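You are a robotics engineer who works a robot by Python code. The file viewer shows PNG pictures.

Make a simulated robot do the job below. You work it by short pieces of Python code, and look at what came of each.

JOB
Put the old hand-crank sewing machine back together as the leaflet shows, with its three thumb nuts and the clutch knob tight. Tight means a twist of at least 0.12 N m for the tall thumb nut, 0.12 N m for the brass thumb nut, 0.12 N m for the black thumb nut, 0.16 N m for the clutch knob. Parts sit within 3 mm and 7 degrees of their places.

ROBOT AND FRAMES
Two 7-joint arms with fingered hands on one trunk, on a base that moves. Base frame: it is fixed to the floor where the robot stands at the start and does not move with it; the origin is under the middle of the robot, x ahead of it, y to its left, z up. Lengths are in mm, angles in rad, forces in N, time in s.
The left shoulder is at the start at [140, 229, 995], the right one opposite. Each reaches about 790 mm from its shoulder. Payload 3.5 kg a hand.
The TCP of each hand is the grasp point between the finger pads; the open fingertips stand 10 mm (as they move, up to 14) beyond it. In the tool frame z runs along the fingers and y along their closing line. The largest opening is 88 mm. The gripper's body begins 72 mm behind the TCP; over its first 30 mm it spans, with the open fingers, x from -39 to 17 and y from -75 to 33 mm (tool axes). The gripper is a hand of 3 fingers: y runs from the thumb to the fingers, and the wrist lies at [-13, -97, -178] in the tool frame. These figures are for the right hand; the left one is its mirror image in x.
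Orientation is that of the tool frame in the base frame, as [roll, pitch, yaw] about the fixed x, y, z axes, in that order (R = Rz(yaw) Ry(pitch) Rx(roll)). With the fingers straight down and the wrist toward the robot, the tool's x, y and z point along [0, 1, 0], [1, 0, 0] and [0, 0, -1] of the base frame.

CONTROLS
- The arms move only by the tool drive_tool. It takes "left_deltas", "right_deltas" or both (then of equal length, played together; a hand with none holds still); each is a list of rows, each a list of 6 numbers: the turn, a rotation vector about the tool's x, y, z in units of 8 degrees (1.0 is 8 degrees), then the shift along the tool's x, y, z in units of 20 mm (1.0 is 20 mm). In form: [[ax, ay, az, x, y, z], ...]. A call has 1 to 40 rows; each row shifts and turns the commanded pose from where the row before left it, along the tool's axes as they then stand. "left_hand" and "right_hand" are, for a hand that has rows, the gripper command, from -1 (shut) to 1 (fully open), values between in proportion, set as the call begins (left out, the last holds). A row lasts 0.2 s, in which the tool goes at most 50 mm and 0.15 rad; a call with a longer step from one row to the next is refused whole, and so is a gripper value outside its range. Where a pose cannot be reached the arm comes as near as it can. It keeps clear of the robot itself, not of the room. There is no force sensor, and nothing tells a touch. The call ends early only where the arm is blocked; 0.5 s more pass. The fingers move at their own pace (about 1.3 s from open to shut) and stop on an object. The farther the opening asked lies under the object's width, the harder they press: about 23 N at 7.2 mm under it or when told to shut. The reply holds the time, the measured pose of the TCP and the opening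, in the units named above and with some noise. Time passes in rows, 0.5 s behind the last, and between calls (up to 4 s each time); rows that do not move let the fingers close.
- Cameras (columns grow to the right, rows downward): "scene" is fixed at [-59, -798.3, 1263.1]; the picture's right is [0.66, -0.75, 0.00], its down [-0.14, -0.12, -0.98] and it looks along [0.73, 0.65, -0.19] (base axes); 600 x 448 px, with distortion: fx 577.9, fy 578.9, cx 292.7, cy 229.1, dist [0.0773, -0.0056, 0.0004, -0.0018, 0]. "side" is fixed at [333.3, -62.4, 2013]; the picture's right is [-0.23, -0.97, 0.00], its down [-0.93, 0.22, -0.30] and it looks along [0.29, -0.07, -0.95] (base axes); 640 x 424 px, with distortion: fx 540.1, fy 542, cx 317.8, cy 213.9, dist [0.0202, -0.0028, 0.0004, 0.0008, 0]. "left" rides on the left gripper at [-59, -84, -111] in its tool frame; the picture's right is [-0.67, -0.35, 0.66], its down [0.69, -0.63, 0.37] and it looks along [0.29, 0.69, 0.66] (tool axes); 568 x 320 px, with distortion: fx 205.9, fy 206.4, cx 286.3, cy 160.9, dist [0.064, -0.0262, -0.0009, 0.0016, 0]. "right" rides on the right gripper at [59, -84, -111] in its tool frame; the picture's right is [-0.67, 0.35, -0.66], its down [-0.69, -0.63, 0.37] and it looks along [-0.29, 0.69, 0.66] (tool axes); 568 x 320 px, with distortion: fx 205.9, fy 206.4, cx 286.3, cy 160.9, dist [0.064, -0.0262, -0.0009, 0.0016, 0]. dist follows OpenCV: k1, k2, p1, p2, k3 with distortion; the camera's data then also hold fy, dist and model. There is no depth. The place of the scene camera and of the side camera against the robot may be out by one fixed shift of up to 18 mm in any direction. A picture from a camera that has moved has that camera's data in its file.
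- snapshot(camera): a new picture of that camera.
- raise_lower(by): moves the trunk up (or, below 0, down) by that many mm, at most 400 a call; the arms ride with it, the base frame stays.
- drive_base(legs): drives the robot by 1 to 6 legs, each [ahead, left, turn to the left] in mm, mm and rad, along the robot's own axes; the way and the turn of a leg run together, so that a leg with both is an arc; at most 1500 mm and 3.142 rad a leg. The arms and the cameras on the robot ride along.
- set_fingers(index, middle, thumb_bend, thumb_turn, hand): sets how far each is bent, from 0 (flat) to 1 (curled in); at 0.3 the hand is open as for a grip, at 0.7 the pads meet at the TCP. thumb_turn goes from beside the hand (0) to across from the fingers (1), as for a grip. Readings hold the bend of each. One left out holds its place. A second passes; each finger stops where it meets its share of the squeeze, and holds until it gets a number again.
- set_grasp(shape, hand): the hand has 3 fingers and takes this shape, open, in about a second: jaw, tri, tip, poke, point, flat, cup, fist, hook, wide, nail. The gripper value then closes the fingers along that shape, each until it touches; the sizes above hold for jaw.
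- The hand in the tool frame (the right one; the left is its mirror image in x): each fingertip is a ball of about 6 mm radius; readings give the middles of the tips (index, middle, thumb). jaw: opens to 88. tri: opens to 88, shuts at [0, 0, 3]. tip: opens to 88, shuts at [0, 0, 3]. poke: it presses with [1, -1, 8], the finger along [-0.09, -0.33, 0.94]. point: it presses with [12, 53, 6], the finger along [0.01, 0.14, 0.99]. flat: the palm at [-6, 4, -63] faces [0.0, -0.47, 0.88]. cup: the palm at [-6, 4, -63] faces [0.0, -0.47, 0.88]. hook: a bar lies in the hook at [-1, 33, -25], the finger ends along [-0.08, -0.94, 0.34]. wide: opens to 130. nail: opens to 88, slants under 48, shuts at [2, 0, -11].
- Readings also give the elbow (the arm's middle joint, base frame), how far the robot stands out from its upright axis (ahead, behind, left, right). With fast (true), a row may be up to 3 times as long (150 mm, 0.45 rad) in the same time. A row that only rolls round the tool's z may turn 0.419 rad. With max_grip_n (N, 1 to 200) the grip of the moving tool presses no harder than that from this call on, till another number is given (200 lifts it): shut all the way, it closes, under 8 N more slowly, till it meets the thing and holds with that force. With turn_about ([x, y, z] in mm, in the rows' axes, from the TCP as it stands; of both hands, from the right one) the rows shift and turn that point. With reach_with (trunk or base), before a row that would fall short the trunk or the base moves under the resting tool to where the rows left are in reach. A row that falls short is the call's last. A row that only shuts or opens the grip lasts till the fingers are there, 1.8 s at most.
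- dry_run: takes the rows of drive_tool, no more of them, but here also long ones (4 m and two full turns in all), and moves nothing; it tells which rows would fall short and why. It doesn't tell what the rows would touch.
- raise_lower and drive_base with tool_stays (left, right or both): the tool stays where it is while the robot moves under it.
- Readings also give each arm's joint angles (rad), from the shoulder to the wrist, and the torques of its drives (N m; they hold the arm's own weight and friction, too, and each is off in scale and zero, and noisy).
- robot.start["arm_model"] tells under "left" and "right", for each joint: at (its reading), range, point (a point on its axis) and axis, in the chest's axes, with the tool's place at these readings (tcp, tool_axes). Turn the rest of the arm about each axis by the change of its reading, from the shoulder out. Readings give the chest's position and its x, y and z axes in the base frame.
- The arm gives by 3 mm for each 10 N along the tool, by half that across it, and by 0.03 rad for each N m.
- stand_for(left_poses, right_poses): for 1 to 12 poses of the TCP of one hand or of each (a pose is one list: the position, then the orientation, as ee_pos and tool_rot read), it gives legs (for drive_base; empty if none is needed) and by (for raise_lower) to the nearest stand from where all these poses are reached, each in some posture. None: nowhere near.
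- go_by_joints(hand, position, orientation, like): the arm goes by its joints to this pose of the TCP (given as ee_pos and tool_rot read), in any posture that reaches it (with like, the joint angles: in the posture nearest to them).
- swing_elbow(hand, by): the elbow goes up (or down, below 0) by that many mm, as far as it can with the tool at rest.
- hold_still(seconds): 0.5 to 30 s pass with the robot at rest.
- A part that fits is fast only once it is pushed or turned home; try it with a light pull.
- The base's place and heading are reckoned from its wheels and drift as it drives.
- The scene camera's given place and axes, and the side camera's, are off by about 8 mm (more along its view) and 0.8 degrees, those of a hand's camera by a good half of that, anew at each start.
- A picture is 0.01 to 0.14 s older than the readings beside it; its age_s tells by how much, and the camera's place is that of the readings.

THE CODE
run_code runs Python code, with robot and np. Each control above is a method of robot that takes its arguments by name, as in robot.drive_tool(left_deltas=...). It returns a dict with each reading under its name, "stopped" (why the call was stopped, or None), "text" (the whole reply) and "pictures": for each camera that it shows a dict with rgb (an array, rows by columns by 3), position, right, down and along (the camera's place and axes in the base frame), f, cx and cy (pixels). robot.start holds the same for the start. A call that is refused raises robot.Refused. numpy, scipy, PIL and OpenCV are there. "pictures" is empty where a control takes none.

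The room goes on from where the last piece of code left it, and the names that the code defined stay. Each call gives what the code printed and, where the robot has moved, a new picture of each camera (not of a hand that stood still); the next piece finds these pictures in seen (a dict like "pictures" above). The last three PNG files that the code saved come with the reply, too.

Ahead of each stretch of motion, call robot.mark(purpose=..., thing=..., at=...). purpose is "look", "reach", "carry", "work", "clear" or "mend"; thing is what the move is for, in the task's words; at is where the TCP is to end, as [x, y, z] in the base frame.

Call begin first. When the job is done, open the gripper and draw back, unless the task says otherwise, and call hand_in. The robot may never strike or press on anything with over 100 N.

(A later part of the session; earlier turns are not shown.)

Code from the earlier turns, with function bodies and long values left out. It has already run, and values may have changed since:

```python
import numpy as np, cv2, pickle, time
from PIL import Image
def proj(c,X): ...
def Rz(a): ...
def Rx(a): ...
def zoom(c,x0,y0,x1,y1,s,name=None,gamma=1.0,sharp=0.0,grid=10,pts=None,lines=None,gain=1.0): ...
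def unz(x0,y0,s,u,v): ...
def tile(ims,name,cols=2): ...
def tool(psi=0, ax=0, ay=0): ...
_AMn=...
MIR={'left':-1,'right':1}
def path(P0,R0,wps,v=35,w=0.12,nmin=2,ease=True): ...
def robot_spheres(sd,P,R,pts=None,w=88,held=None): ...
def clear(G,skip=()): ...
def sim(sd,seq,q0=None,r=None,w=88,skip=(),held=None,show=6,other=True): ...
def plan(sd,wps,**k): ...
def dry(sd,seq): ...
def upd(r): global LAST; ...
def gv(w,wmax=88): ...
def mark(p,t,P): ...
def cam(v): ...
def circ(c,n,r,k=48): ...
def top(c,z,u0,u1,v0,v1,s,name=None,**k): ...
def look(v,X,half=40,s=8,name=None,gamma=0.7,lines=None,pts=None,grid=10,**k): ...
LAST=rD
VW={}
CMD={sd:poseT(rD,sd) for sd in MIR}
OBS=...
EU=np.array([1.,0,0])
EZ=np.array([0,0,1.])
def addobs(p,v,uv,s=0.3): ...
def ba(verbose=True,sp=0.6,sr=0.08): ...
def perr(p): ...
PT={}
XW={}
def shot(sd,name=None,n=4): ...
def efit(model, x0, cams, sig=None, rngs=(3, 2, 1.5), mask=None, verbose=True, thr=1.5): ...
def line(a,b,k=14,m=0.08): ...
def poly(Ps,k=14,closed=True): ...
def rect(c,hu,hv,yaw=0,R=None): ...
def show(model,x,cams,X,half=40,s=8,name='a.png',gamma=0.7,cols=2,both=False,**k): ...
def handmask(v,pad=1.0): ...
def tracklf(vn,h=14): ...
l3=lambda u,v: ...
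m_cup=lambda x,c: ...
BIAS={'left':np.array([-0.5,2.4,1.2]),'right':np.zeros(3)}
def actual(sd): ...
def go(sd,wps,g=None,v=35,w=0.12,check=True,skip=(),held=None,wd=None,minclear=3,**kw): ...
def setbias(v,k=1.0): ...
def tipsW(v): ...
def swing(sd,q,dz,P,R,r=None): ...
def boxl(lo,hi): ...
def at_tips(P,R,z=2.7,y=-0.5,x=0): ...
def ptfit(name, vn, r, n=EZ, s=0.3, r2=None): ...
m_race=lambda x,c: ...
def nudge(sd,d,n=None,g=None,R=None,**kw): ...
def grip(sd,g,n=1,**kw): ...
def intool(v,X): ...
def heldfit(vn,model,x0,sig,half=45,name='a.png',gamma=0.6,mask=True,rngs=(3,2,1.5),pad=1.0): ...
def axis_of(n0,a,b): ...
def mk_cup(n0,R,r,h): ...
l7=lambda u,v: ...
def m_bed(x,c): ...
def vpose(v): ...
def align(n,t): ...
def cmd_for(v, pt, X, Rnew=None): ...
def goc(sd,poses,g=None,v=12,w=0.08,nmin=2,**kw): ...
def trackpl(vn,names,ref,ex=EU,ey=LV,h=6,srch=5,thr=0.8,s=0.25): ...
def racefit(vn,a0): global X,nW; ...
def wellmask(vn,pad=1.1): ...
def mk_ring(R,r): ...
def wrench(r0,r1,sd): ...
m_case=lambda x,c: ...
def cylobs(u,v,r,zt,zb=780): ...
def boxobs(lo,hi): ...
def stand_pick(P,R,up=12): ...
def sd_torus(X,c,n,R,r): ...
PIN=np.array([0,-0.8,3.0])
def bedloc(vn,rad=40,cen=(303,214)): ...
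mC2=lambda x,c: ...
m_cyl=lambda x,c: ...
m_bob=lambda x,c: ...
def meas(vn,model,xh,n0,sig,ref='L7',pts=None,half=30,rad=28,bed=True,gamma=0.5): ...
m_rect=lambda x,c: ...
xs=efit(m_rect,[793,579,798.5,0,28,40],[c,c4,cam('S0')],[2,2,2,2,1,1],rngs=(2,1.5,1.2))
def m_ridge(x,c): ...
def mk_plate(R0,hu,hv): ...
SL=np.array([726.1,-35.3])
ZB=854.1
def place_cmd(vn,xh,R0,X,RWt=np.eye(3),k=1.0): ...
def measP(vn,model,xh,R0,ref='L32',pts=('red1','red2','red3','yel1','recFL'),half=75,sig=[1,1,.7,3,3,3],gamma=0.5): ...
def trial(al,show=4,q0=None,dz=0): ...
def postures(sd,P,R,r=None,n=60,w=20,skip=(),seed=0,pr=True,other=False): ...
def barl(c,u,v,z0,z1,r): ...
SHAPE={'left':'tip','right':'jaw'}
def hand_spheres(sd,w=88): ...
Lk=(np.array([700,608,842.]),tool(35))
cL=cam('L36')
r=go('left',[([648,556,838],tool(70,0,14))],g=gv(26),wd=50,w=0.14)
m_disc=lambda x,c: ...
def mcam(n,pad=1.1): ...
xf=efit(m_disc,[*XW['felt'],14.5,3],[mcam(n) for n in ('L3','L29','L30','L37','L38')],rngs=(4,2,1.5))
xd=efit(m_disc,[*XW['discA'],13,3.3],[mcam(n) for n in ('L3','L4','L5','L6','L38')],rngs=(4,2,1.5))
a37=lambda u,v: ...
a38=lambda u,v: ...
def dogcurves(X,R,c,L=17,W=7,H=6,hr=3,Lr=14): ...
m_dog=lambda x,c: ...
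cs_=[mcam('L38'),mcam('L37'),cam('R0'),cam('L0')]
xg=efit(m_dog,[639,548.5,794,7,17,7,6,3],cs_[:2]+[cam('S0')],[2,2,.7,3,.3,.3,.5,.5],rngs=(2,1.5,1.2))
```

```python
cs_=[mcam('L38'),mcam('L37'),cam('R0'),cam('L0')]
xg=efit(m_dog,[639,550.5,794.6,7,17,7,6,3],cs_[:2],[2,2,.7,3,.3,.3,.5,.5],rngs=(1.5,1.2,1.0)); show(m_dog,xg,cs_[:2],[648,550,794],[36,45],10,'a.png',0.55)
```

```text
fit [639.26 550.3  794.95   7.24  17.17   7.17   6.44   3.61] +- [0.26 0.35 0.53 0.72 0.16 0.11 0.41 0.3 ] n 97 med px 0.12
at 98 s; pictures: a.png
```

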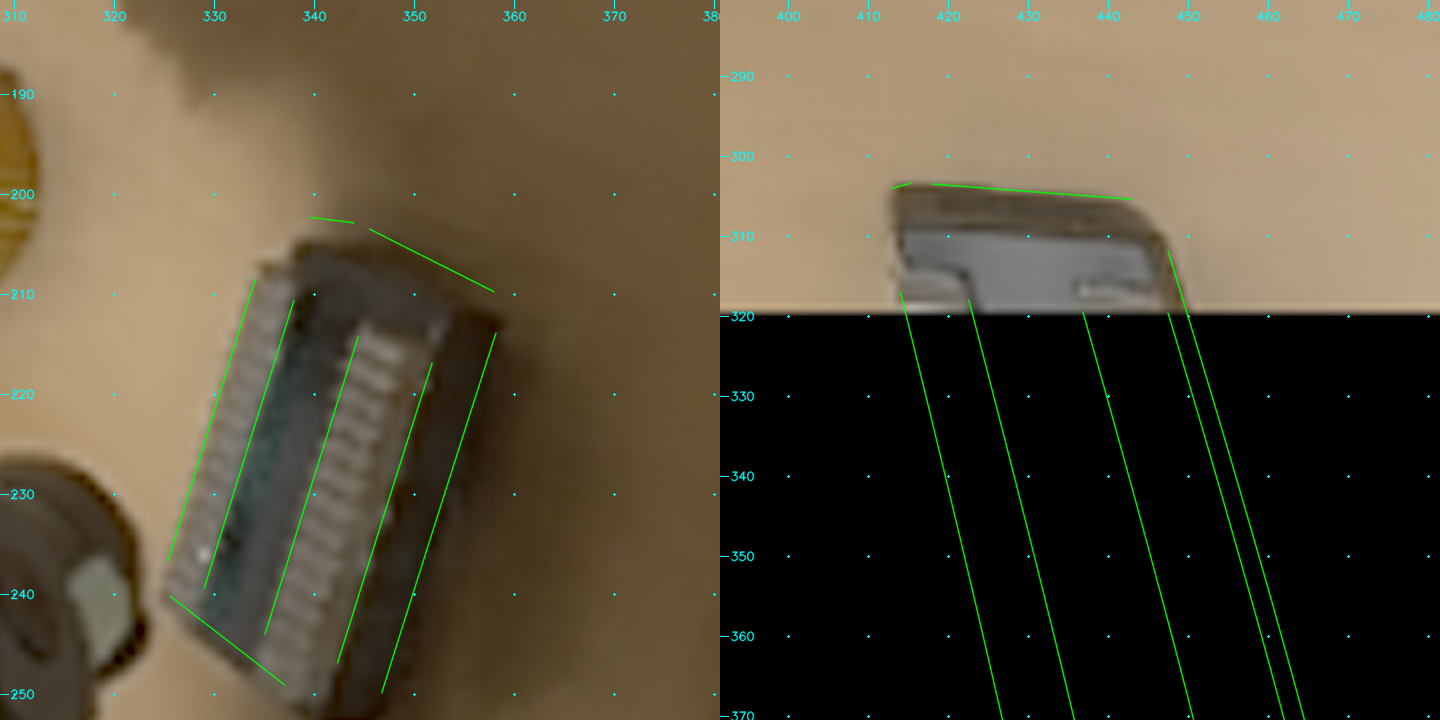

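```python
import inspect, os
import types
G_=dict(globals())
for k,v in G_.items():
    if isinstance(v,types.FunctionType):
        try: sig=str(inspect.signature(v))
        except: sig='?'
        print(k+sig, '|', os.path.basename(v.__code__.co_filename), v.__code__.co_firstlineno)
print(list(OBS.keys()))
print(BIAS, SHAPE, CMD)
```

```text
crop(img, x0, y0, x1, y1, s, name, gamma=1.0, sharp=0) | code3 2
avg(cam, n=8) | code2 6
least_squares(fun, x0, jac='2-point', bounds=(-inf, inf), method='trf', ftol=1e-08, xtol=1e-08, gtol=1e-08, x_scale=None, loss='linear', f_scale=1.0, diff_step=None, tr_solver=None, tr_options=None, jac_sparsity=None, max_nfev=None, verbose=0, args=(), kwargs=None, callback=None, workers=None) | _util.py 684
camR(c) | <string> 7
camK(c) | <string> 10
proj(c, X) | <string> 11
ray(c, uv) | <string> 21
onplane(c, uv, n, d) | <string> 31
onz(c, uv, z) | <string> 35
tri(obs) | <string> 36
rpy2R(r) | <string> 42
R2rpy(R) | <string> 43
rv(v) | <string> 44
Rz(a) | <string> 45
Ry(a) | <string> 46
Rx(a) | <string> 47
zoom(c, x0, y0, x1, y1, s, name=None, gamma=1.0, sharp=0.0, grid=10, pts=None, lines=None, gain=1.0) | <string> 48
unz(x0, y0, s, u, v) | <string> 80
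tile(ims, name, cols=2) | <string> 81
s(u, v) | code5 2
a(u, v) | code7 3
l(u, v) | code5 2
r_(u, v) | code5 2
c2(u, v) | code22 5
adj(c, p) | code5 25
res(x) | code5 29
toT(X) | code6 4
frT(X) | code6 5
fk(side, q, cp, cR) | <string> 12
tool(psi=0, ax=0, ay=0) | <string> 2
frame(z, y) | <string> 6
_rod(a, t) | <string> 9
jac(P, pts, axs) | <string> 18
_log(R) | <string> 19
ik(side, P, R, cp, cR, q0, it=60, center=0.0) | <string> 23
study(side, key, ub, vb, h, yaw=0) | code8 58
pose(r, sd) | code13 2
ov(c, r, sd) | code13 3
wc(c, src) | code13 8
poseT(r, sd) | <string> 5
chestT(r) | <string> 6
path(P0, R0, wps, v=35, w=0.12, nmin=2, ease=True) | <string> 9
rows_of(P0, R0, seq) | <string> 25
sd_box(X, lo, hi) | <string> 30
sd_cap(X, a, b, r) | <string> 33
sd_cyl(X, a, b, r) | <string> 36
sd_leaf(X) | <string> 40
seg(a, b, r0, r1, n) | <string> 43
hand_spheres(sd, w=88) | code76 3
robot_spheres(sd, P, R, pts=None, w=88, held=None) | <string> 62
clear(G, skip=()) | <string> 68
sim(sd, seq, q0=None, r=None, w=88, skip=(), held=None, show=6, other=True) | <string> 75
plan(sd, wps, **k) | <string> 90
dry(sd, seq) | <string> 91
report(r, sds) | <string> 93
run(left=None, right=None, lh=None, rh=None, quiet=False, **kw) | <string> 97
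upd(r) | <string> 117
gv(w, wmax=88) | <string> 122
mark(p, t, P) | <string> 123
camT(c) | <string> 125
camtool(sd, P, R) | <string> 129
shot(sd, name=None, n=4) | code23 2
cam(v) | <string> 137
circ(c, n, r, k=48) | <string> 142
ortho(c, org, ex, ey, x0, x1, y0, y1, s, name=None, gamma=0.7, grid=10, gain=1.0, lines=None, sharp=0.0, auto=False) | <string> 145
top(c, z, u0, u1, v0, v1, s, name=None, **k) | <string> 172
leaf(c, s=3.4, name=None, x0=535, x1=100, y0=-5, y1=312, **k) | <string> 175
look(v, X, half=40, s=8, name=None, gamma=0.7, lines=None, pts=None, grid=10, **k) | <string> 179
mkv(name, c_, sd, r) | code14 198
simview(sd, P, R, src) | code14 214
atcam(sd, C, R) | code14 224
vis(sd, P, R, T) | code15 4
implied(v) | <string> 3
gray(im) | <string> 5
valid(c, X, sd, mask=None) | <string> 6
patch(c, X, ex, ey, h, s) | <string> 12
res_at(c, X, ex, ey) | <string> 15
match(cref, c, X, ex, ey, h=14, srch=10, s=0.5, Xc=None) | <string> 17
addobs(p, v, uv, s=0.3) | <string> 36
track(p, ref, views, ex, ey, thr=0.85, srch=10, h=14) | <string> 37
ba(verbose=True, sp=0.6, sr=0.08) | <string> 46
perr(p) | <string> 108
l1(u, v) | code20 12
r1(u, v) | code20 12
toolcam(v, cal=None) | code21 2
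ball(c, X, r=6) | code21 5
map_coordinates(input, coordinates, output=None, order=3, mode='constant', cval=0.0, prefilter=True) | _interpolation.py 374
gaussian_filter1d(input, sigma, axis=-1, order=0, output=None, mode='reflect', cval=0.0, truncate=4.0, *, radius=None) | _filters.py 687
edges(c, X, rng=3.0, sign=0, thr=1.5, closed=True) | <string> 3
efit(model, x0, cams, sig=None, rngs=(3, 2, 1.5), mask=None, verbose=True, thr=1.5) | <string> 18
arc(c, n, r, cam_=None, side=0, k=48, frac=0.45) | <string> 46
sil(a, b, r, cam_, k=10) | <string> 51
line(a, b, k=14, m=0.08) | <string> 54
poly(Ps, k=14, closed=True) | <string> 55
rect(c, hu, hv, yaw=0, R=None) | <string> 57
show(model, x, cams, X, half=40, s=8, name='a.png', gamma=0.7, cols=2, both=False, **k) | <string> 60
handmask(v, pad=1.0) | <string> 67
tracklf(vn, h=14) | <string> 74
l3(u, v) | code24 90
m_cup(x, c) | code24 96
actual(sd) | code25 3
go(sd, wps, g=None, v=35, w=0.12, check=True, skip=(), held=None, wd=None, minclear=3, **kw) | code25 5
setbias(v, k=1.0) | code25 15
tipsW(v) | code25 17
swing(sd, q, dz, P, R, r=None) | code26 6
boxl(lo, hi) | code27 3
at_tips(P, R, z=2.7, y=-0.5, x=0) | code28 13
ptfit(name, vn, r, n=array([0., 0., 1.]), s=0.3, r2=None) | code30 4
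m_race(x, c) | code30 15
nudge(sd, d, n=None, g=None, R=None, **kw) | code31 2
grip(sd, g, n=1, **kw) | code31 6
intool(v, X) | code32 2
heldfit(vn, model, x0, sig, half=45, name='a.png', gamma=0.6, mask=True, rngs=(3, 2, 1.5), pad=1.0) | code32 4
axis_of(n0, a, b) | code32 7
mk_cup(n0, R, r, h) | code32 9
m_(x, c) | code32 10
l7(u, v) | code34 2
m_bed(x, c) | code34 13
vpose(v) | code35 4
align(n, t) | code35 6
cmd_for(v, pt, X, Rnew=None) | code35 9
goc(sd, poses, g=None, v=12, w=0.08, nmin=2, **kw) | code35 13
trackpl(vn, names, ref, ex=array([1., 0., 0.]), ey=array([0., 1., 0.]), h=6, srch=5, thr=0.8, s=0.25) | code36 2
racefit(vn, a0) | code39 5
wellmask(vn, pad=1.1) | code40 2
mk_ring(R, r) | code40 6
wrench(r0, r1, sd) | code42 2
m_case(x, c) | code45 7
cylobs(u, v, r, zt, zb=780) | code46 2
boxobs(lo, hi) | code46 3
stand_pick(P, R, up=12) | code46 9
sd_torus(X, c, n, R, r) | code47 2
mC(x, c) | code32 10
bedloc(vn, rad=40, cen=(303, 214)) | code50 8
mC2(x, c) | code52 5
m_cyl(x, c) | code56 3
m_bob(x, c) | code57 3
mB(x, c) | code32 10
meas(vn, model, xh, n0, sig, ref='L7', pts=None, half=30, rad=28, bed=True, gamma=0.5) | code58 2
mm(x, c) | code40 7
m_rect(x, c) | code64 2
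m_ridge(x, c) | code64 5
mk_plate(R0, hu, hv) | code66 7
mS(x, c) | code66 8
place_cmd(vn, xh, R0, X, RWt=array([[1., 0., 0.],
       [0., 1., 0.],
       [0., 0., 1.]]), k=1.0) | code69 6
measP(vn, model, xh, R0, ref='L32', pts=('red1', 'red2', 'red3', 'yel1', 'recFL'), half=75, sig=[1, 1, 0.7, 3, 3, 3], gamma=0.5) | code69 10
trial(al, show=4, q0=None, dz=0) | code73 3
postures(sd, P, R, r=None, n=60, w=20, skip=(), seed=0, pr=True, other=False) | code74 2
barl(c, u, v, z0, z1, r) | code75 2
m_disc(x, c) | code79 2
mcam(n, pad=1.1) | code79 3
a37(u, v) | code79 10
a38(u, v) | code79 10
dogcurves(X, R, c, L=17, W=7, H=6, hr=3, Lr=14) | code79 15
m_dog(x, c) | code79 19
['table', 'wallL', 'handle', 'wallB', 'shelf', 'leaflet', 'plinth', 'bed', 'head', 'marm', 'pillar', 'topstud', 'tens', 'shaft', 'wheel', 'whandle', 'spool', 'column', 'chest', 'guide', 'bars', 'fstud', 'pin', 'foot', 'knob', 'tnut', 'spring', 'tspring', 'washer', 'chock1', 'chock2', 'chock3', 'chock4', 'fplate', 'nplate', 'dog', 'bnut', 'blnut', 'riser1', 'slideknob']
{'left': array([-2. ,  0.5,  1.5]), 'right': array([0., 0., 0.])} {'left': 'tip', 'right': 'jaw'} {'left': (array([650. , 555.5, 836.5]), array([[-0.91,  0.34, -0.23],
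       [ 0.33,  0.94,  0.08],
       [ 0.24, -0.  , -0.97]])), 'right': (array([ 849.68, -118.21, 1172.1 ]), array([[ 0.02,  1.  , -0.01],
       [ 1.  , -0.02, -0.  ],
       [-0.  , -0.01, -1.  ]]))}
at 98 s; pictures: none, as the robot has not moved
```

```python
cs=shot('side'); cc=shot('scene')
tile([zoom(cam(cs),0,0,640,424,1.6,None,0.8,grid=0),zoom(cam(cc),0,0,600,448,1.6,None,0.8,grid=0)],'a.png',1)
zoom(cam('L38'),0,0,568,320,3,'b.png',0.7,grid=50)
print(LAST['text'])
```

```text
clock: 97.9
left_ee_pos: [792.4, 313.3, 838.9]
left_tool_rot: [3.14, -0.237, 2.465]
left_width: 24.9
left_shape: tip
left_bend: [0.58, 0.93, 0.59, 1.0]
left_fingertips: [[0.1, 19.3, 3.9], [7.5, -2.6, -40.2], [0.4, -19.2, 1.4]]
left_joint angles: [0.007, 0.702, 0.166, 1.937, 0.909, -2.356, 1.958]
left_joint torques: [4.87, 8.01, 3.63, 3.22, -0.3, -0.23, -0.06]
left_elbow: [495.7, 328.7, 953.7]
right_ee_pos: [763.7, -388.0, 1172.9]
right_tool_rot: [-3.14, 0.001, 1.216]
right_width: 87.4
right_shape: jaw
right_bend: [0.3, 0.3, 0.3, 0.97]
right_fingertips: [[4.5, 49.2, 2.3], [-9.2, 50.0, 3.4], [0.0, -50.0, 1.3]]
right_joint angles: [2.011, 1.098, -1.51, 1.745, -2.131, 1.501, -2.443]
right_joint torques: [13.83, 2.58, 6.46, -2.63, -0.41, -0.09, -0.12]
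right_elbow: [427.1, -526.0, 1339.3]
left joints allow a turn about the tool's z of: [5.585, -1.92]
trunk travel left (down, up): [-262.0, 193.0]
robot x, y, heading: [296.6, -67.6, -0.354]
stands out: [613.0, 261.0, 563.0, 459.0]
chest position: [299.7, -65.1, 1186.2]
chest axes: [[0.9331, -0.3451, -0.1012], [0.3469, 0.9379, -0.0006], [0.0952, -0.0345, 0.9949]]
at 98 s; pictures: a.png, b.png
```

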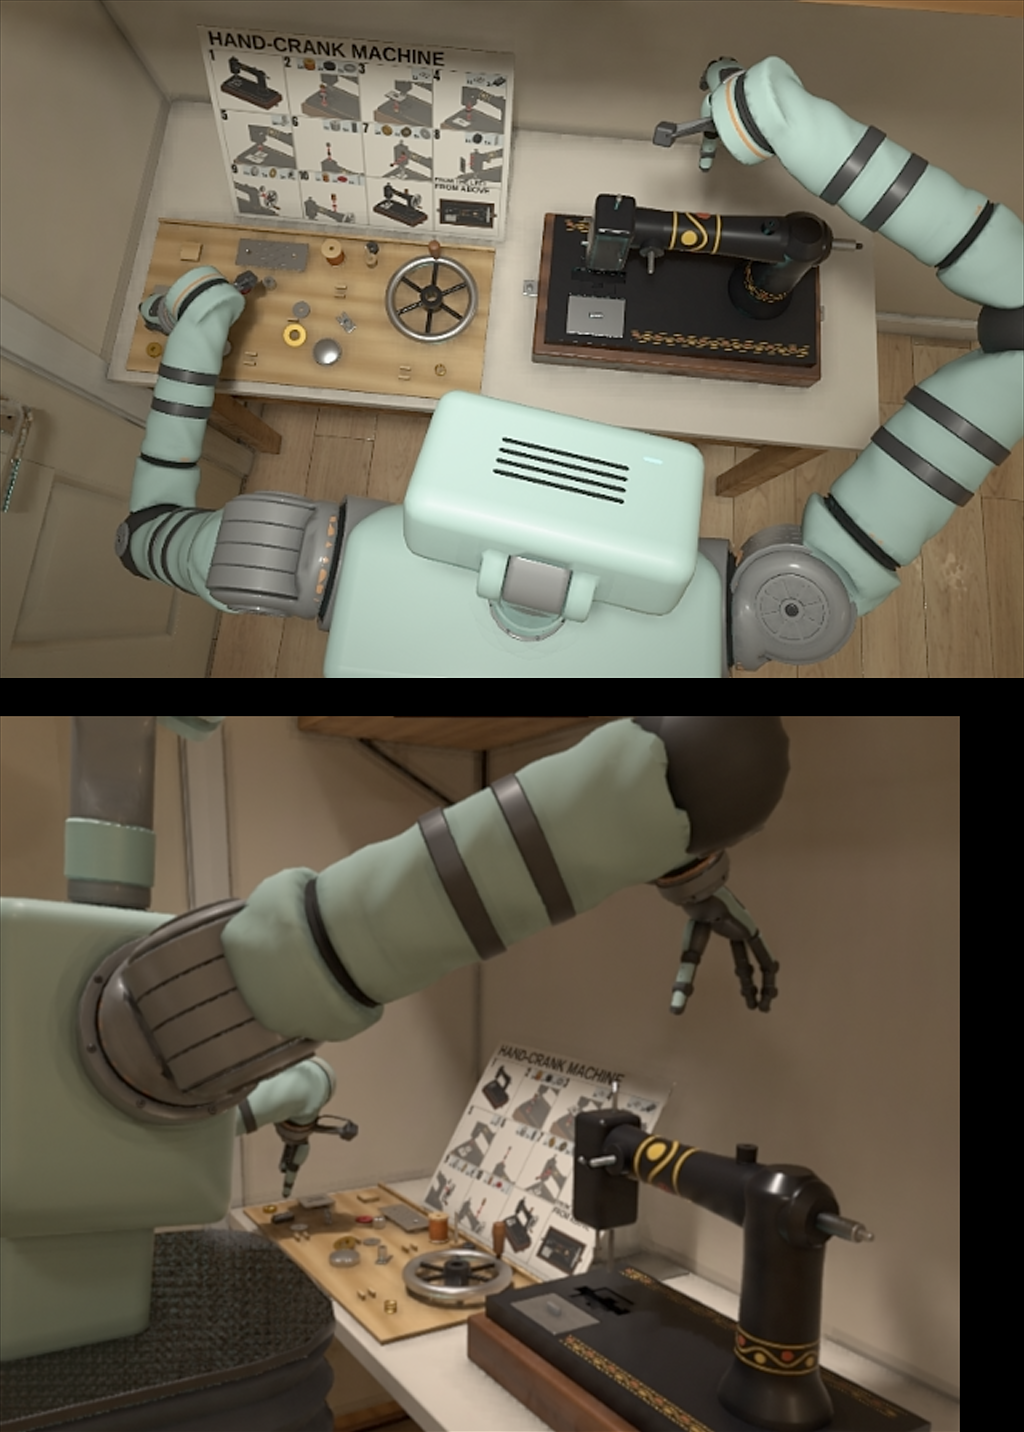

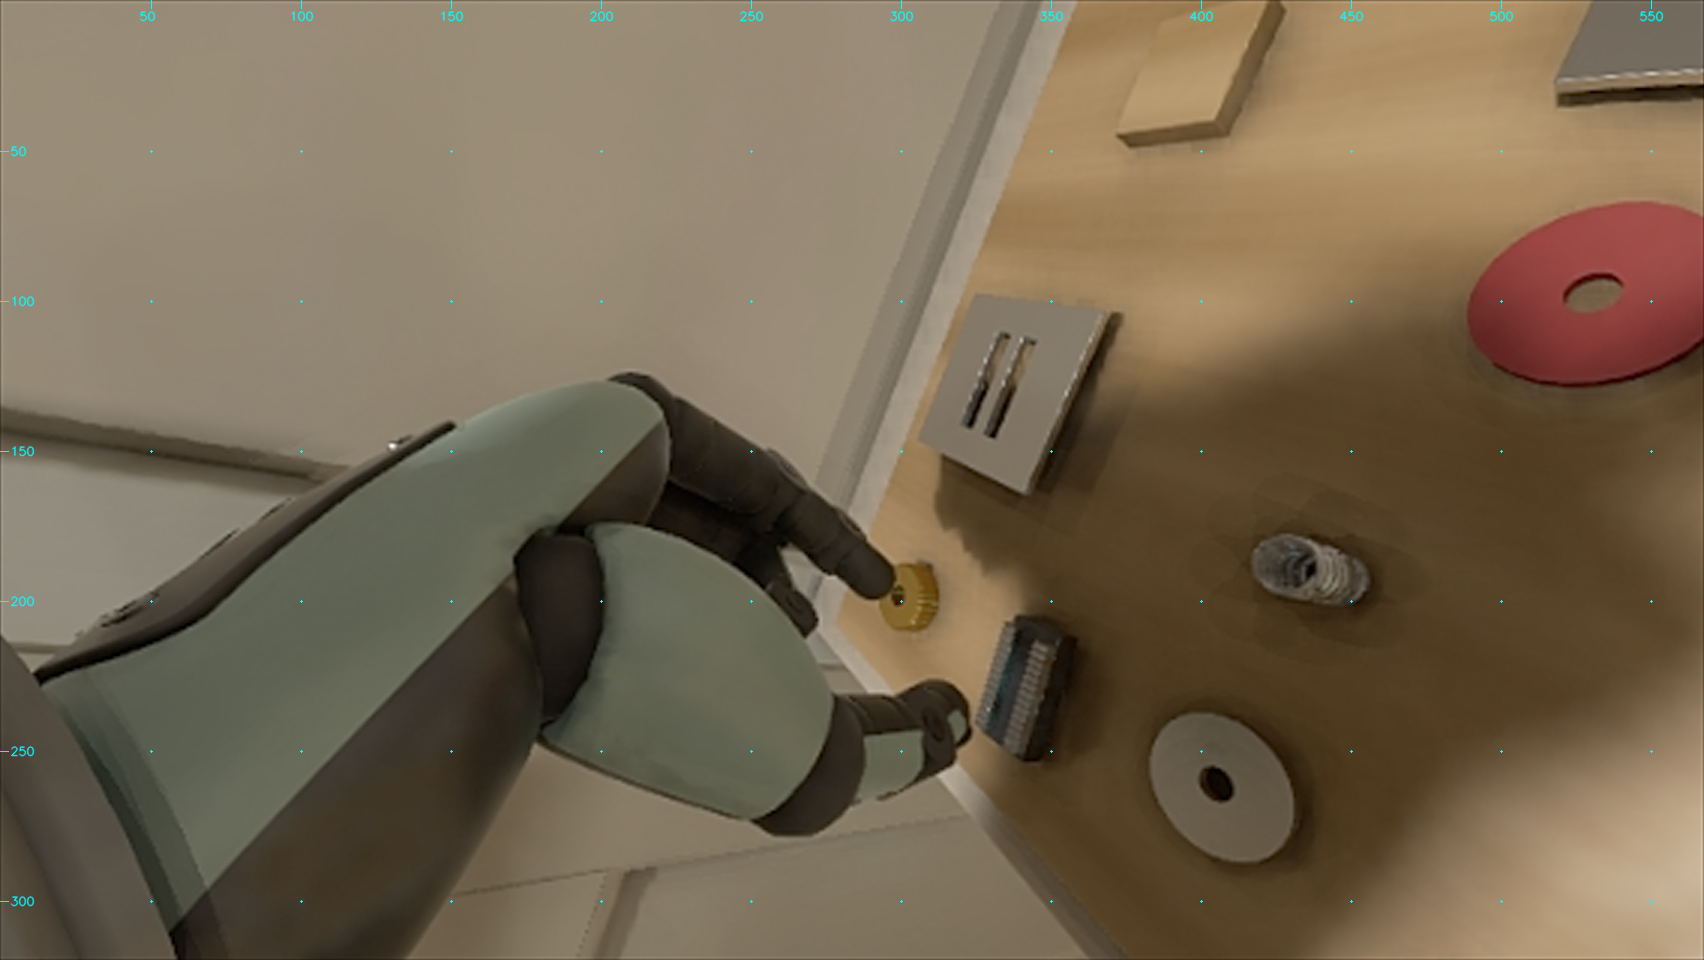

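```python
print(xg, PIN)
Rg=tool(97.2,0,47); ed=Rz(7.2)@EU
Xg=np.array([638.9,550.3,788.3+7])-2*ed
Ph=Xg+[0,0,17]-Rg@PIN
s_=plan('left',[(Ph-BIAS['left'],Rg)],v=25,w=0.12)
q,wo,Q=sim('left',s_,w=25,skip=('dog',))
print(Q[-1], _AMn['left']['rng'].T)
s2=path(Ph,Rg,[(Xg-Rg@PIN,Rg)],v=8)
q2,wo,Q=sim('left',s2,q0=q,w=25,skip=('dog','table'))
print(dry('left',s_+s2))
Rp=tool(-90,0,47)
for dz in (0,6,12):
    Pp=np.array([788.6,-35.3,851.7+dz])-Rp@PIN
    cl=clear(robot_spheres('left',Pp,Rp,None,12),('bed',)); print(dz,sorted([(round(v,1),k) for k,v in cl.items()])[:5])
top('L32',851,750,825,-85,15,10,'a.png',gamma=0.45)
```

```text
[639.26 550.3  794.95   7.24  17.17   7.17   6.44   3.61] [ 0.  -0.8  3. ]
left 8 rows ikerr 0.0 q [ 0.54  0.3   0.51  1.17  0.33 -2.82  1.94] elbow [510. 356. 937.] | fingers/bnut 17@7, tips/table 17@7, upper/chest 17@7, fingers/table 19@7, tips/bnut 20@7, fingers/spring 26@7
[ 0.54  0.3   0.51  1.17  0.33 -2.82  1.94] [[-1.15 -0.4  -2.57  0.03 -2.86 -2.86 -3.  ]
 [ 2.97  2.57  2.57  2.51  2.86  2.86  3.  ]]
left 4 rows ikerr 0.2 q [ 0.52  0.31  0.48  1.13  0.34 -2.77  1.96] elbow [506. 360. 937.] | fingers/bnut 6@3, cam/fplate 13@3, tips/bnut 15@3, fingers/spring 16@3, fingers/nplate 17@3, upper/chest 17@0
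dry: every row is in reach
every row is in reach
0 [(10.2, ('palm', 'head')), (12.2, ('fingers', 'bars')), (13.2, ('tips', 'plinth')), (15.7, ('fingers', 'plinth')), (18.9, ('palm', 'bars'))]
6 [(7.0, ('fingers', 'bars')), (7.1, ('palm', 'head')), (18.9, ('palm', 'bars')), (19.2, ('tips', 'plinth')), (21.2, ('tips', 'bars'))]
12 [(1.7, ('fingers', 'bars')), (5.4, ('palm', 'head')), (15.7, ('tips', 'bars')), (16.7, ('fingers', 'head')), (19.6, ('palm', 'bars'))]
at 98 s; pictures: scene, side, a.png
```

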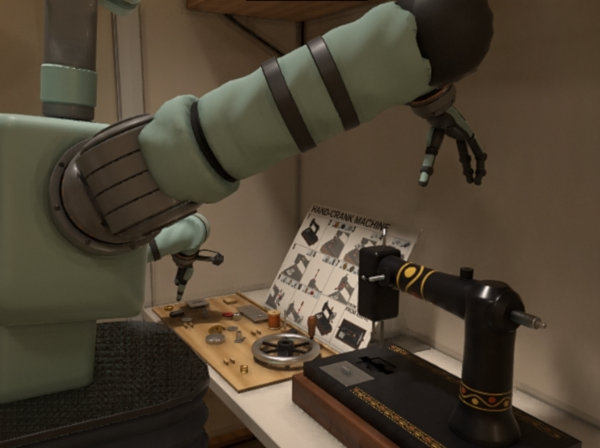

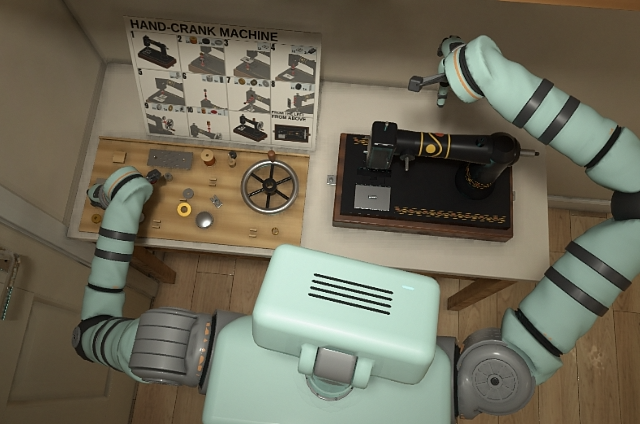

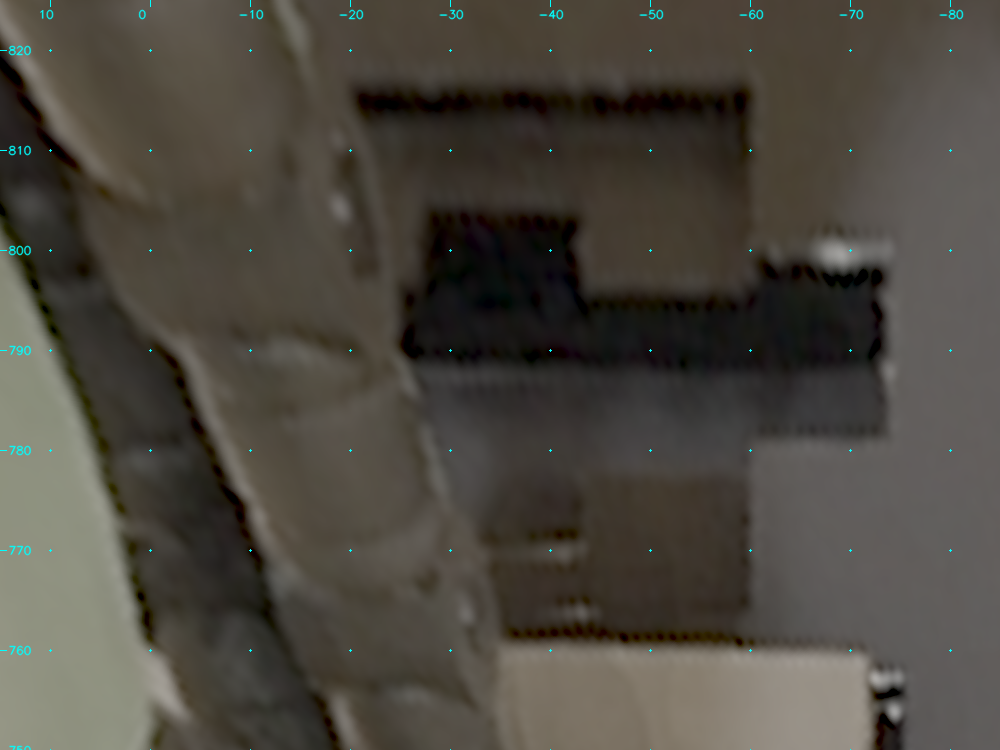

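```python
mark('reach','feed dog',Xg-Rg@PIN)
Ph=Xg+[0,0,14]-Rg@PIN
r=go('left',[(Ph,Rg)],v=25,w=0.13,skip=('dog',))
shot('left','L39',6)
zoom(cam('L39'),0,0,568,320,3,'a.png',0.7,grid=50)
```

```text
left 7 rows ikerr 0.0 q [ 0.54  0.29  0.53  1.18  0.27 -2.77  1.89] elbow [509. 353. 936.] | fingers/bnut 15@6, tips/table 15@6, upper/chest 17@6, fingers/table 18@6
NOTE ["left joints allow a turn about the tool's z of: [2.793, -0.698]"]
left P [639.4 548.8 812.2] err [-1.6 -1.9  2.4] rot [ 0.2 -0.3  0.1] w 25.3 q [ 0.51  0.29  0.51  1.23  0.39 -2.88  1.99] elb [501. 353. 928.] stop None
L39 ee-cmd [-1.6 -1.9  2.4] cam-cmd [-2.2 -1.5  1.5] rot [ 0.14 -0.42  0.17]
at 100 s; pictures: scene, left, side, a.png
```

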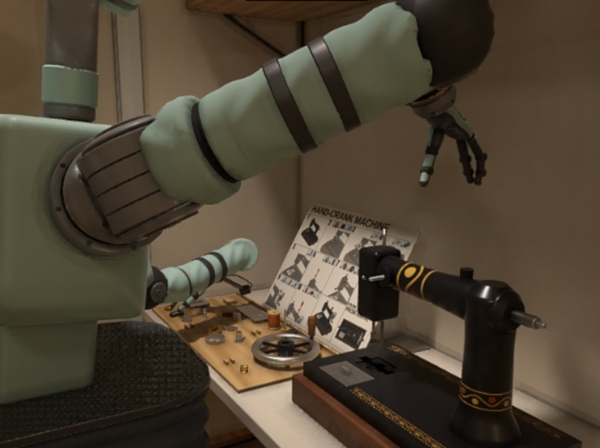

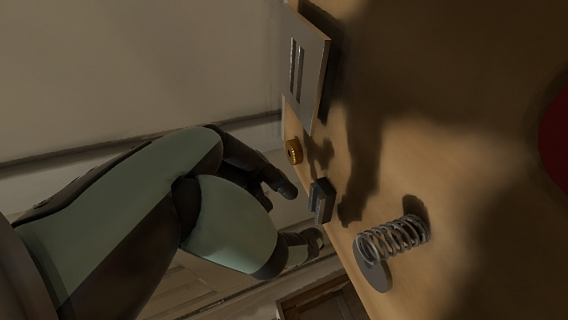

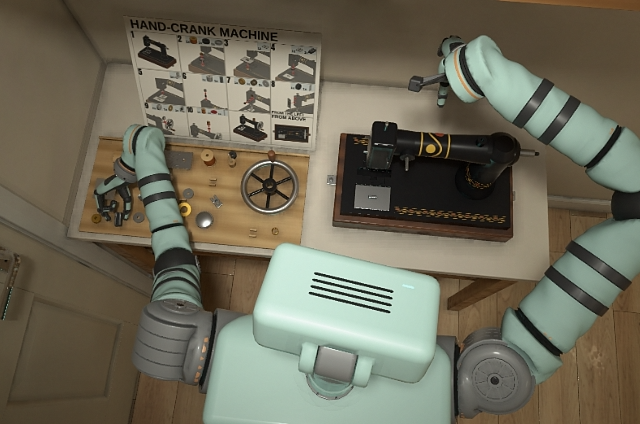

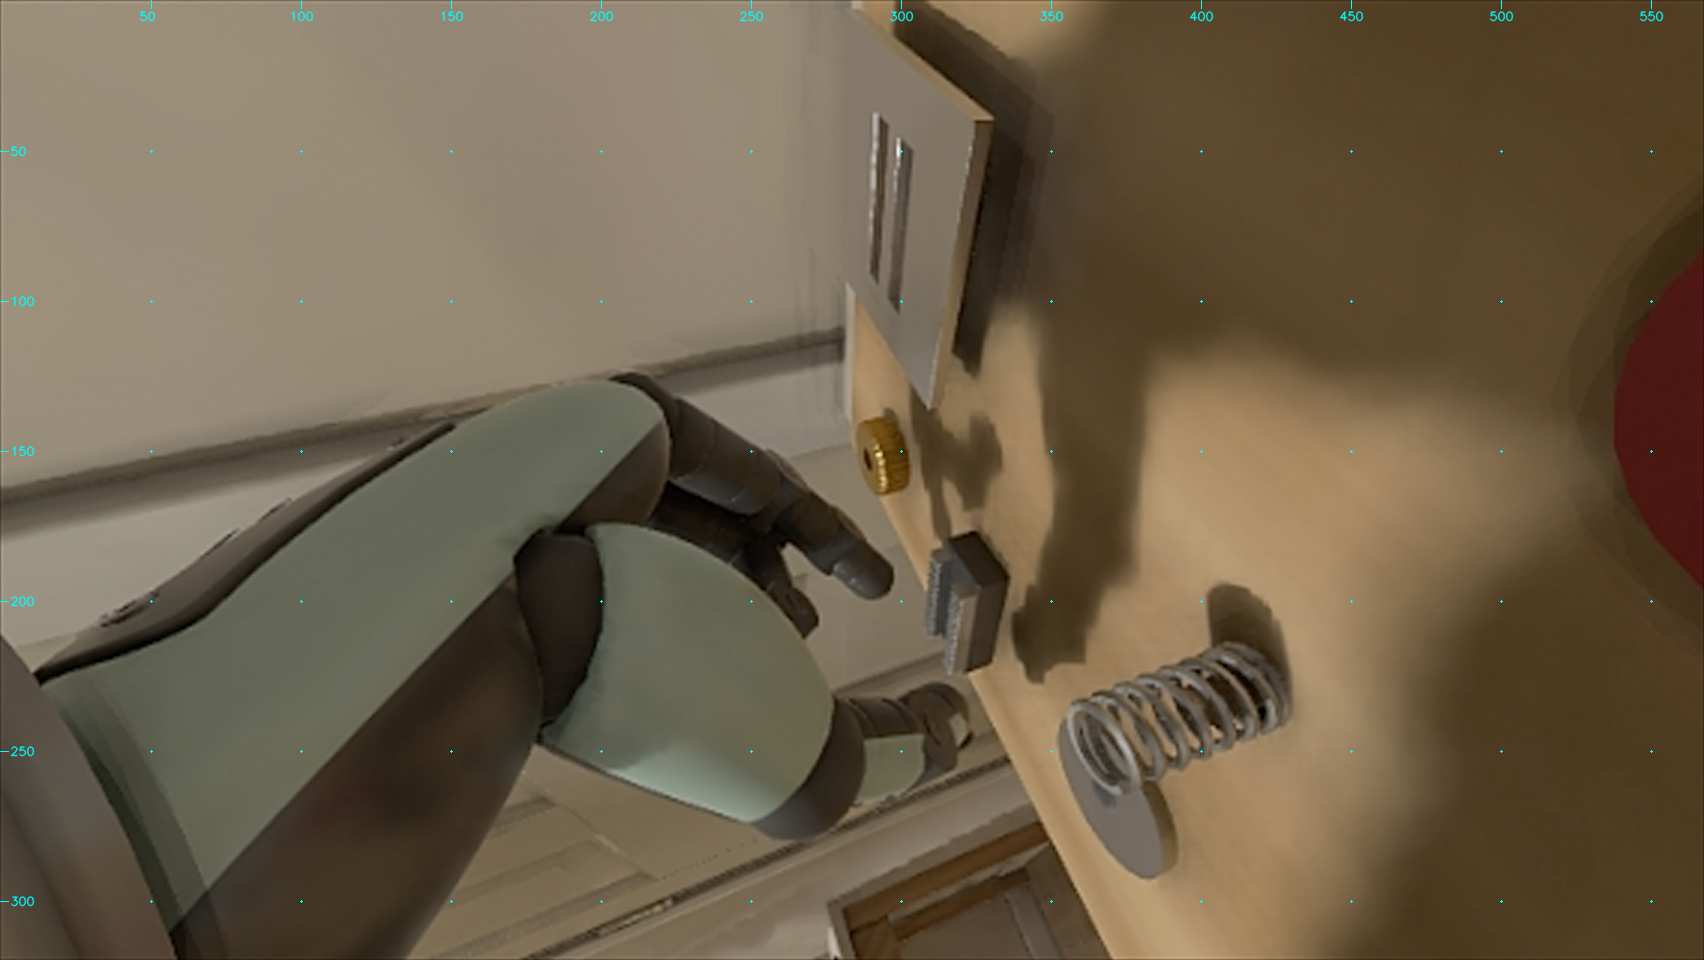

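```python
print({p:list(o) for p,o in PT.items() if 'L38' in o or 'L37' in o})
c=mcam('L39')
i1=look(c,xg[:3],32,12,None,0.6,m_dog(xg,c))
i2=look(c,xg[:3],32,12,None,0.6)
tile([i1,i2],'a.png')
i1=zoom(c,270,0,350,145,9,None,0.6); i2=zoom(cam('L38'),295,85,385,175,12,None,0.6)
tile([i1,i2],'b.png')
```

```text
{'felt': ['L0', 'R0', 'S0', 'C0', 'L3', 'L29', 'L30', 'L31', 'L37', 'L38'], 'discA': ['L0', 'R0', 'S0', 'C0', 'L3', 'L4', 'L5', 'L6', 'L38'], 'npBR': ['L37', 'L38'], 'npFR': ['L37', 'L38'], 'npBL': ['L37', 'L38'], 'rsFL': ['L37', 'L38'], 'rsFR': ['L37', 'L38']}
at 100 s; pictures: a.png
```

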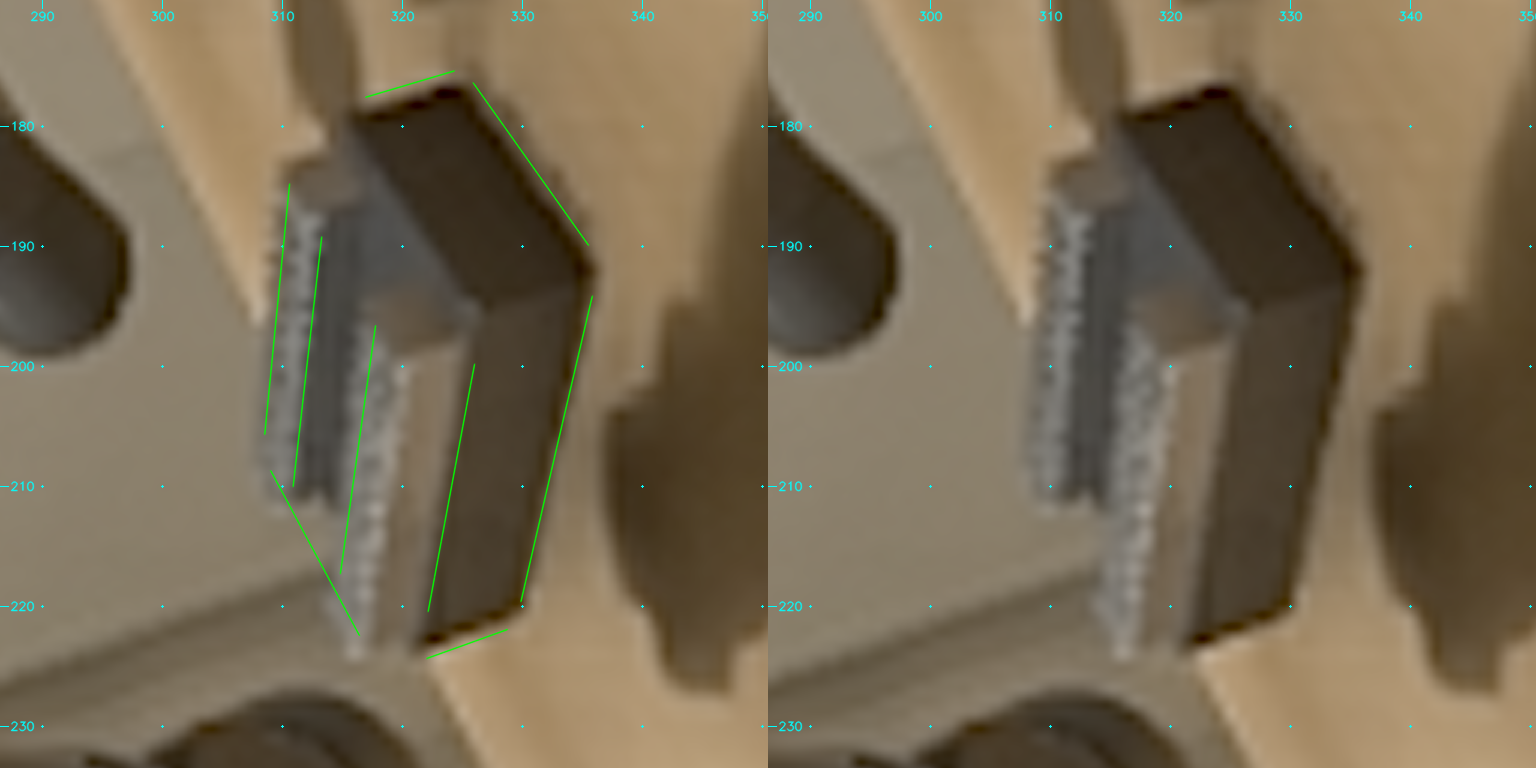

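```python
i1=zoom(cam('L39'),275,0,345,145,7,None,0.6); i2=zoom(cam('L38'),295,85,385,175,11,None,0.6)
o=np.zeros((max(i1.shape[0],i2.shape[0]),i1.shape[1]+i2.shape[1],3),np.uint8); o[:i1.shape[0],:i1.shape[1]]=i1; o[:i2.shape[0],i1.shape[1]:]=i2; Image.fromarray(o).save('b.png')
tile([zoom(cam('L38'),315,198,375,258,14,None,0.55),look('L37',xg[:3],22,19,None,0.55)],'a.png')
print(np.round(proj(cam('L37'),xg[:3])))
```

```text
[439. 347.]
at 100 s; pictures: b.png, a.png
```

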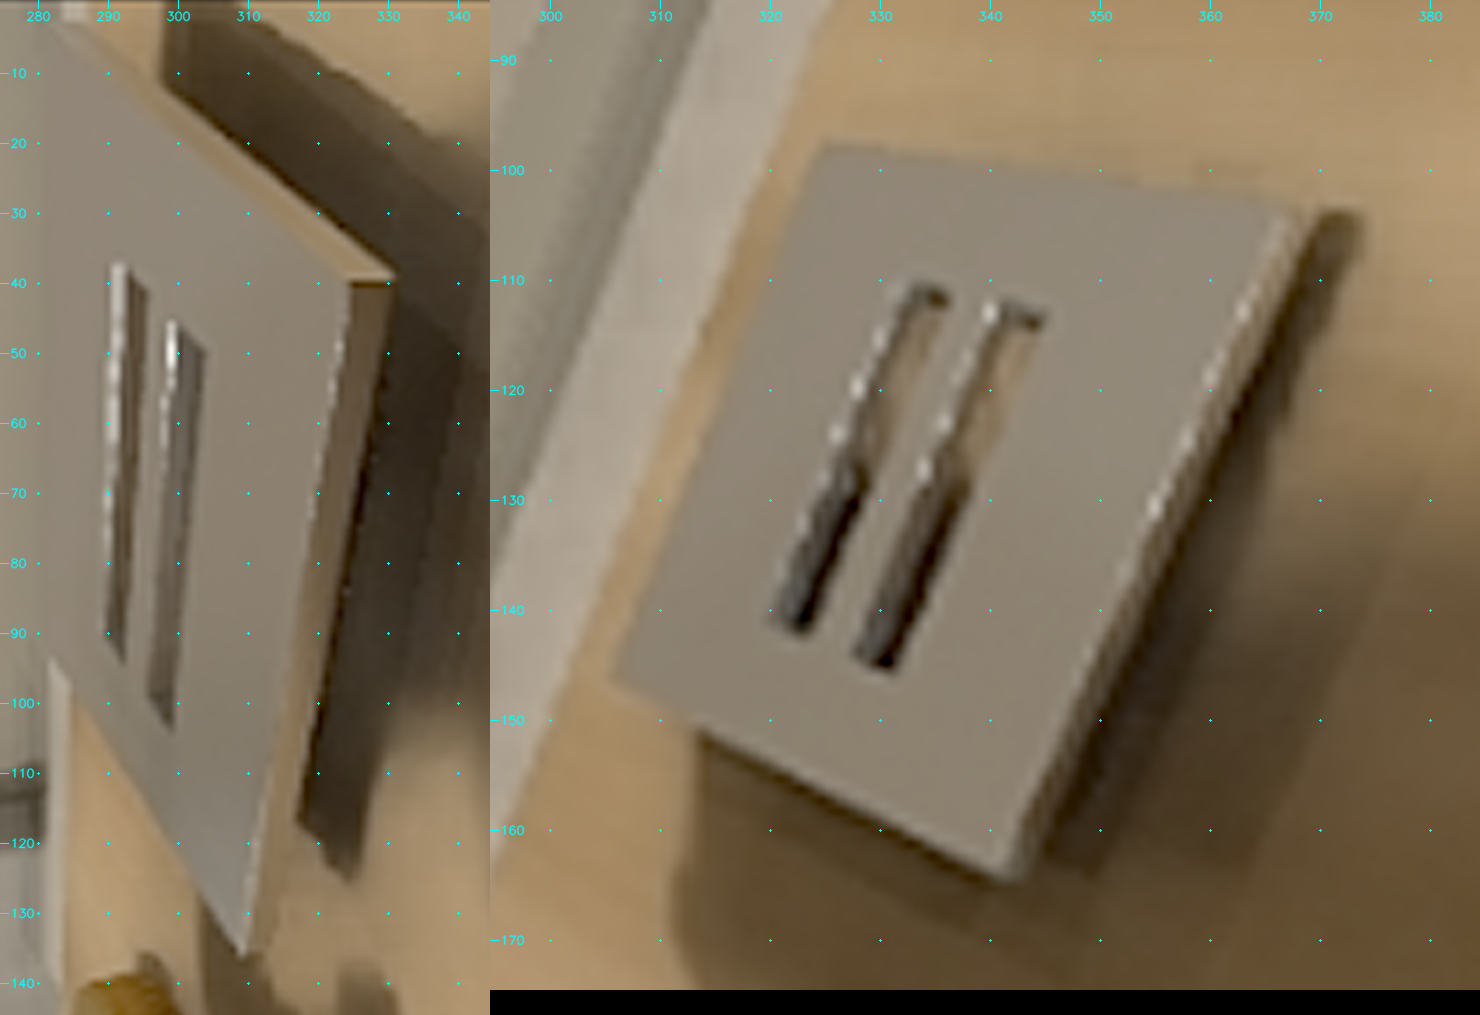

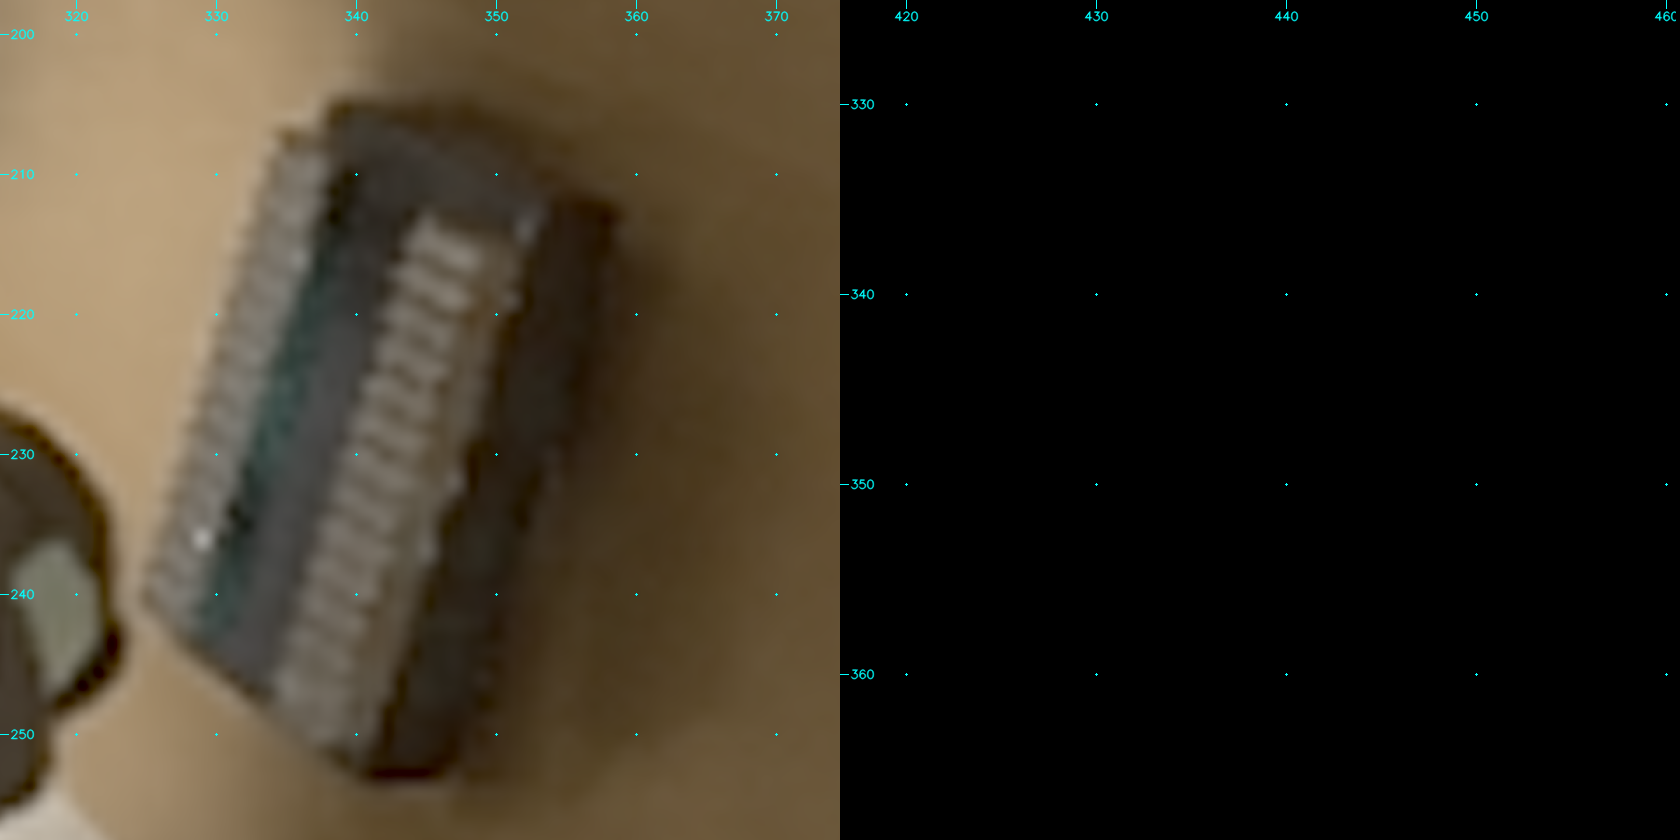

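```python
addobs('npBR','L39',np.array([324.4,39.7]),0.4); addobs('npFR','L39',np.array([309.0,136.2]),0.4)
addobs('npFL','L39',np.array([281.5,93.5]),0.6); addobs('npFL','L38',np.array([305.6,146.2]),0.4)
for k,p38,p39 in [('dgTBL',(338.2,205.3),(315.4,179.3)),('dgTBR',(353.5,211.7),(327.1,195.6)),('dgBBR',(359,212.3),(336.25,191.8)),('dgTFR',(340.6,253.3),(321.1,223.5)),('dgBFR',(346.7,253.2),(330.25,220.5))]:
    addobs(k,'L38',np.array(p38),0.4); addobs(k,'L39',np.array(p39),0.4)
ptfit('discA','L39',12.94,s=0.6)
ba(False)
for k in ['npBR','npFR','npFL','npBL','dgTBL','dgTBR','dgBBR','dgTFR','dgBFR','discA']: perr(k)
print(VW['L39']['dP'],VW['L38']['dP'])
def dogcurves(X,R,c,L=16,W=7,H=6,hr=4,Lr=14.5,Wr=6.3):
    P=lambda a,b,h:X+R@np.array([a,b,h]); e=(c['position']-X)@R; su,sv=np.sign(e[0]),np.sign(e[1])
    return [line(P(-L,sv*W,-H),P(L,sv*W,-H)),line(P(su*L,-W,-H),P(su*L,W,-H),8),line(P(-Lr,-sv*Wr,hr),P(Lr,-sv*Wr,hr)),line(P(-L,sv*W,0),P(L,sv*W,0)),line(P(su*L,-W,0),P(su*L,W,0),8),
            line(P(-su*L,sv*W,-H),P(-su*L,sv*W,0),6),line(P(su*L,-sv*W,-H),P(su*L,-sv*W,0),6)]
m_dog=lambda x,c:dogcurves(x[:3],Rz(x[3]),c,x[4],x[5],x[6],x[7])
xg=efit(m_dog,[638.6,550.3,794.6,7.2,16.2,7.1,6.2,3.8],[mcam('L39'),mcam('L38')],[2,2,1,3,1,.5,.5,.5],rngs=(2,1.5,1.2))
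show(m_dog,xg,[cam('L39'),cam('L38')],xg[:3],32,12,'a.png',0.6)
print(tipsW('L39'))
```

```text
npBR [733.5 569.5 798.7] +- [0.3 0.5 0.6] {'L37': [-0.1, -1.1], 'L38': [-0.3, 0.1], 'L39': [0.2, 0.1]}
npFR [683.3 570.5 798.3] +- [0.3 0.4 0.6] {'L37': [0.1, 0.2], 'L38': [0.0, -0.2], 'L39': [-0.1, -0.1]}
npFL [683.6 617.8 799.2] +- [0.6 1.4 1. ] {'L39': [-1.2, -0.9], 'L38': [0.4, 0.6]}
npBL [732.6 619.2 798.9] +- [0.5 1.2 1.3] {'L37': [-0.0, -0.0], 'L38': [0.0, 0.0]}
dgTBL [652.5 560.  794.4] +- [0.5 0.5 0.7] {'L38': [-0.1, -0.1], 'L39': [0.1, 0.1]}
dgTBR [655.4 545.3 794.4] +- [0.5 0.5 0.7] {'L38': [0.4, 0.3], 'L39': [-0.3, -0.2]}
dgBBR [655.4 545.6 787.7] +- [0.5 0.4 0.7] {'L38': [-0.0, -0.0], 'L39': [0.0, 0.0]}
dgTFR [623.2 541.3 794.6] +- [0.6 0.4 0.7] {'L38': [-0.1, -0.1], 'L39': [0.1, 0.1]}
dgBFR [622.8 541.3 787.1] +- [0.6 0.4 0.7] {'L38': [-0.1, -0.1], 'L39': [0.1, 0.1]}
discA [647.6 505.6 790.3] +- [0.3 0.3 0.5] {'L0': [-0.5, 0.0], 'R0': [-0.4, -0.2], 'S0': [0.5, 0.3], 'C0': [0.0, -0.1], 'L3': [-0.0, 0.1], 'L4': [0.0, -0.0], 'L5': [0.1, -0.0], 'L6': [-0.0, -0.1], 'L38': [0.0, -0.1], 'L39': [-0.1, 0.1]}
[ 0.13 -0.38 -0.2 ] [-0.08  0.32  0.28]
fit [638.07 550.59 794.84   7.59  16.31   7.37   7.23   4.29] +- [0.24 0.2  0.19 0.66 0.17 0.17 0.18 0.22] n 136 med px 0.08
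[[633.86 567.34 808.99]
 [663.39 549.01 844.65]
 [640.39 529.36 810.87]]
at 100 s; pictures: a.png
```

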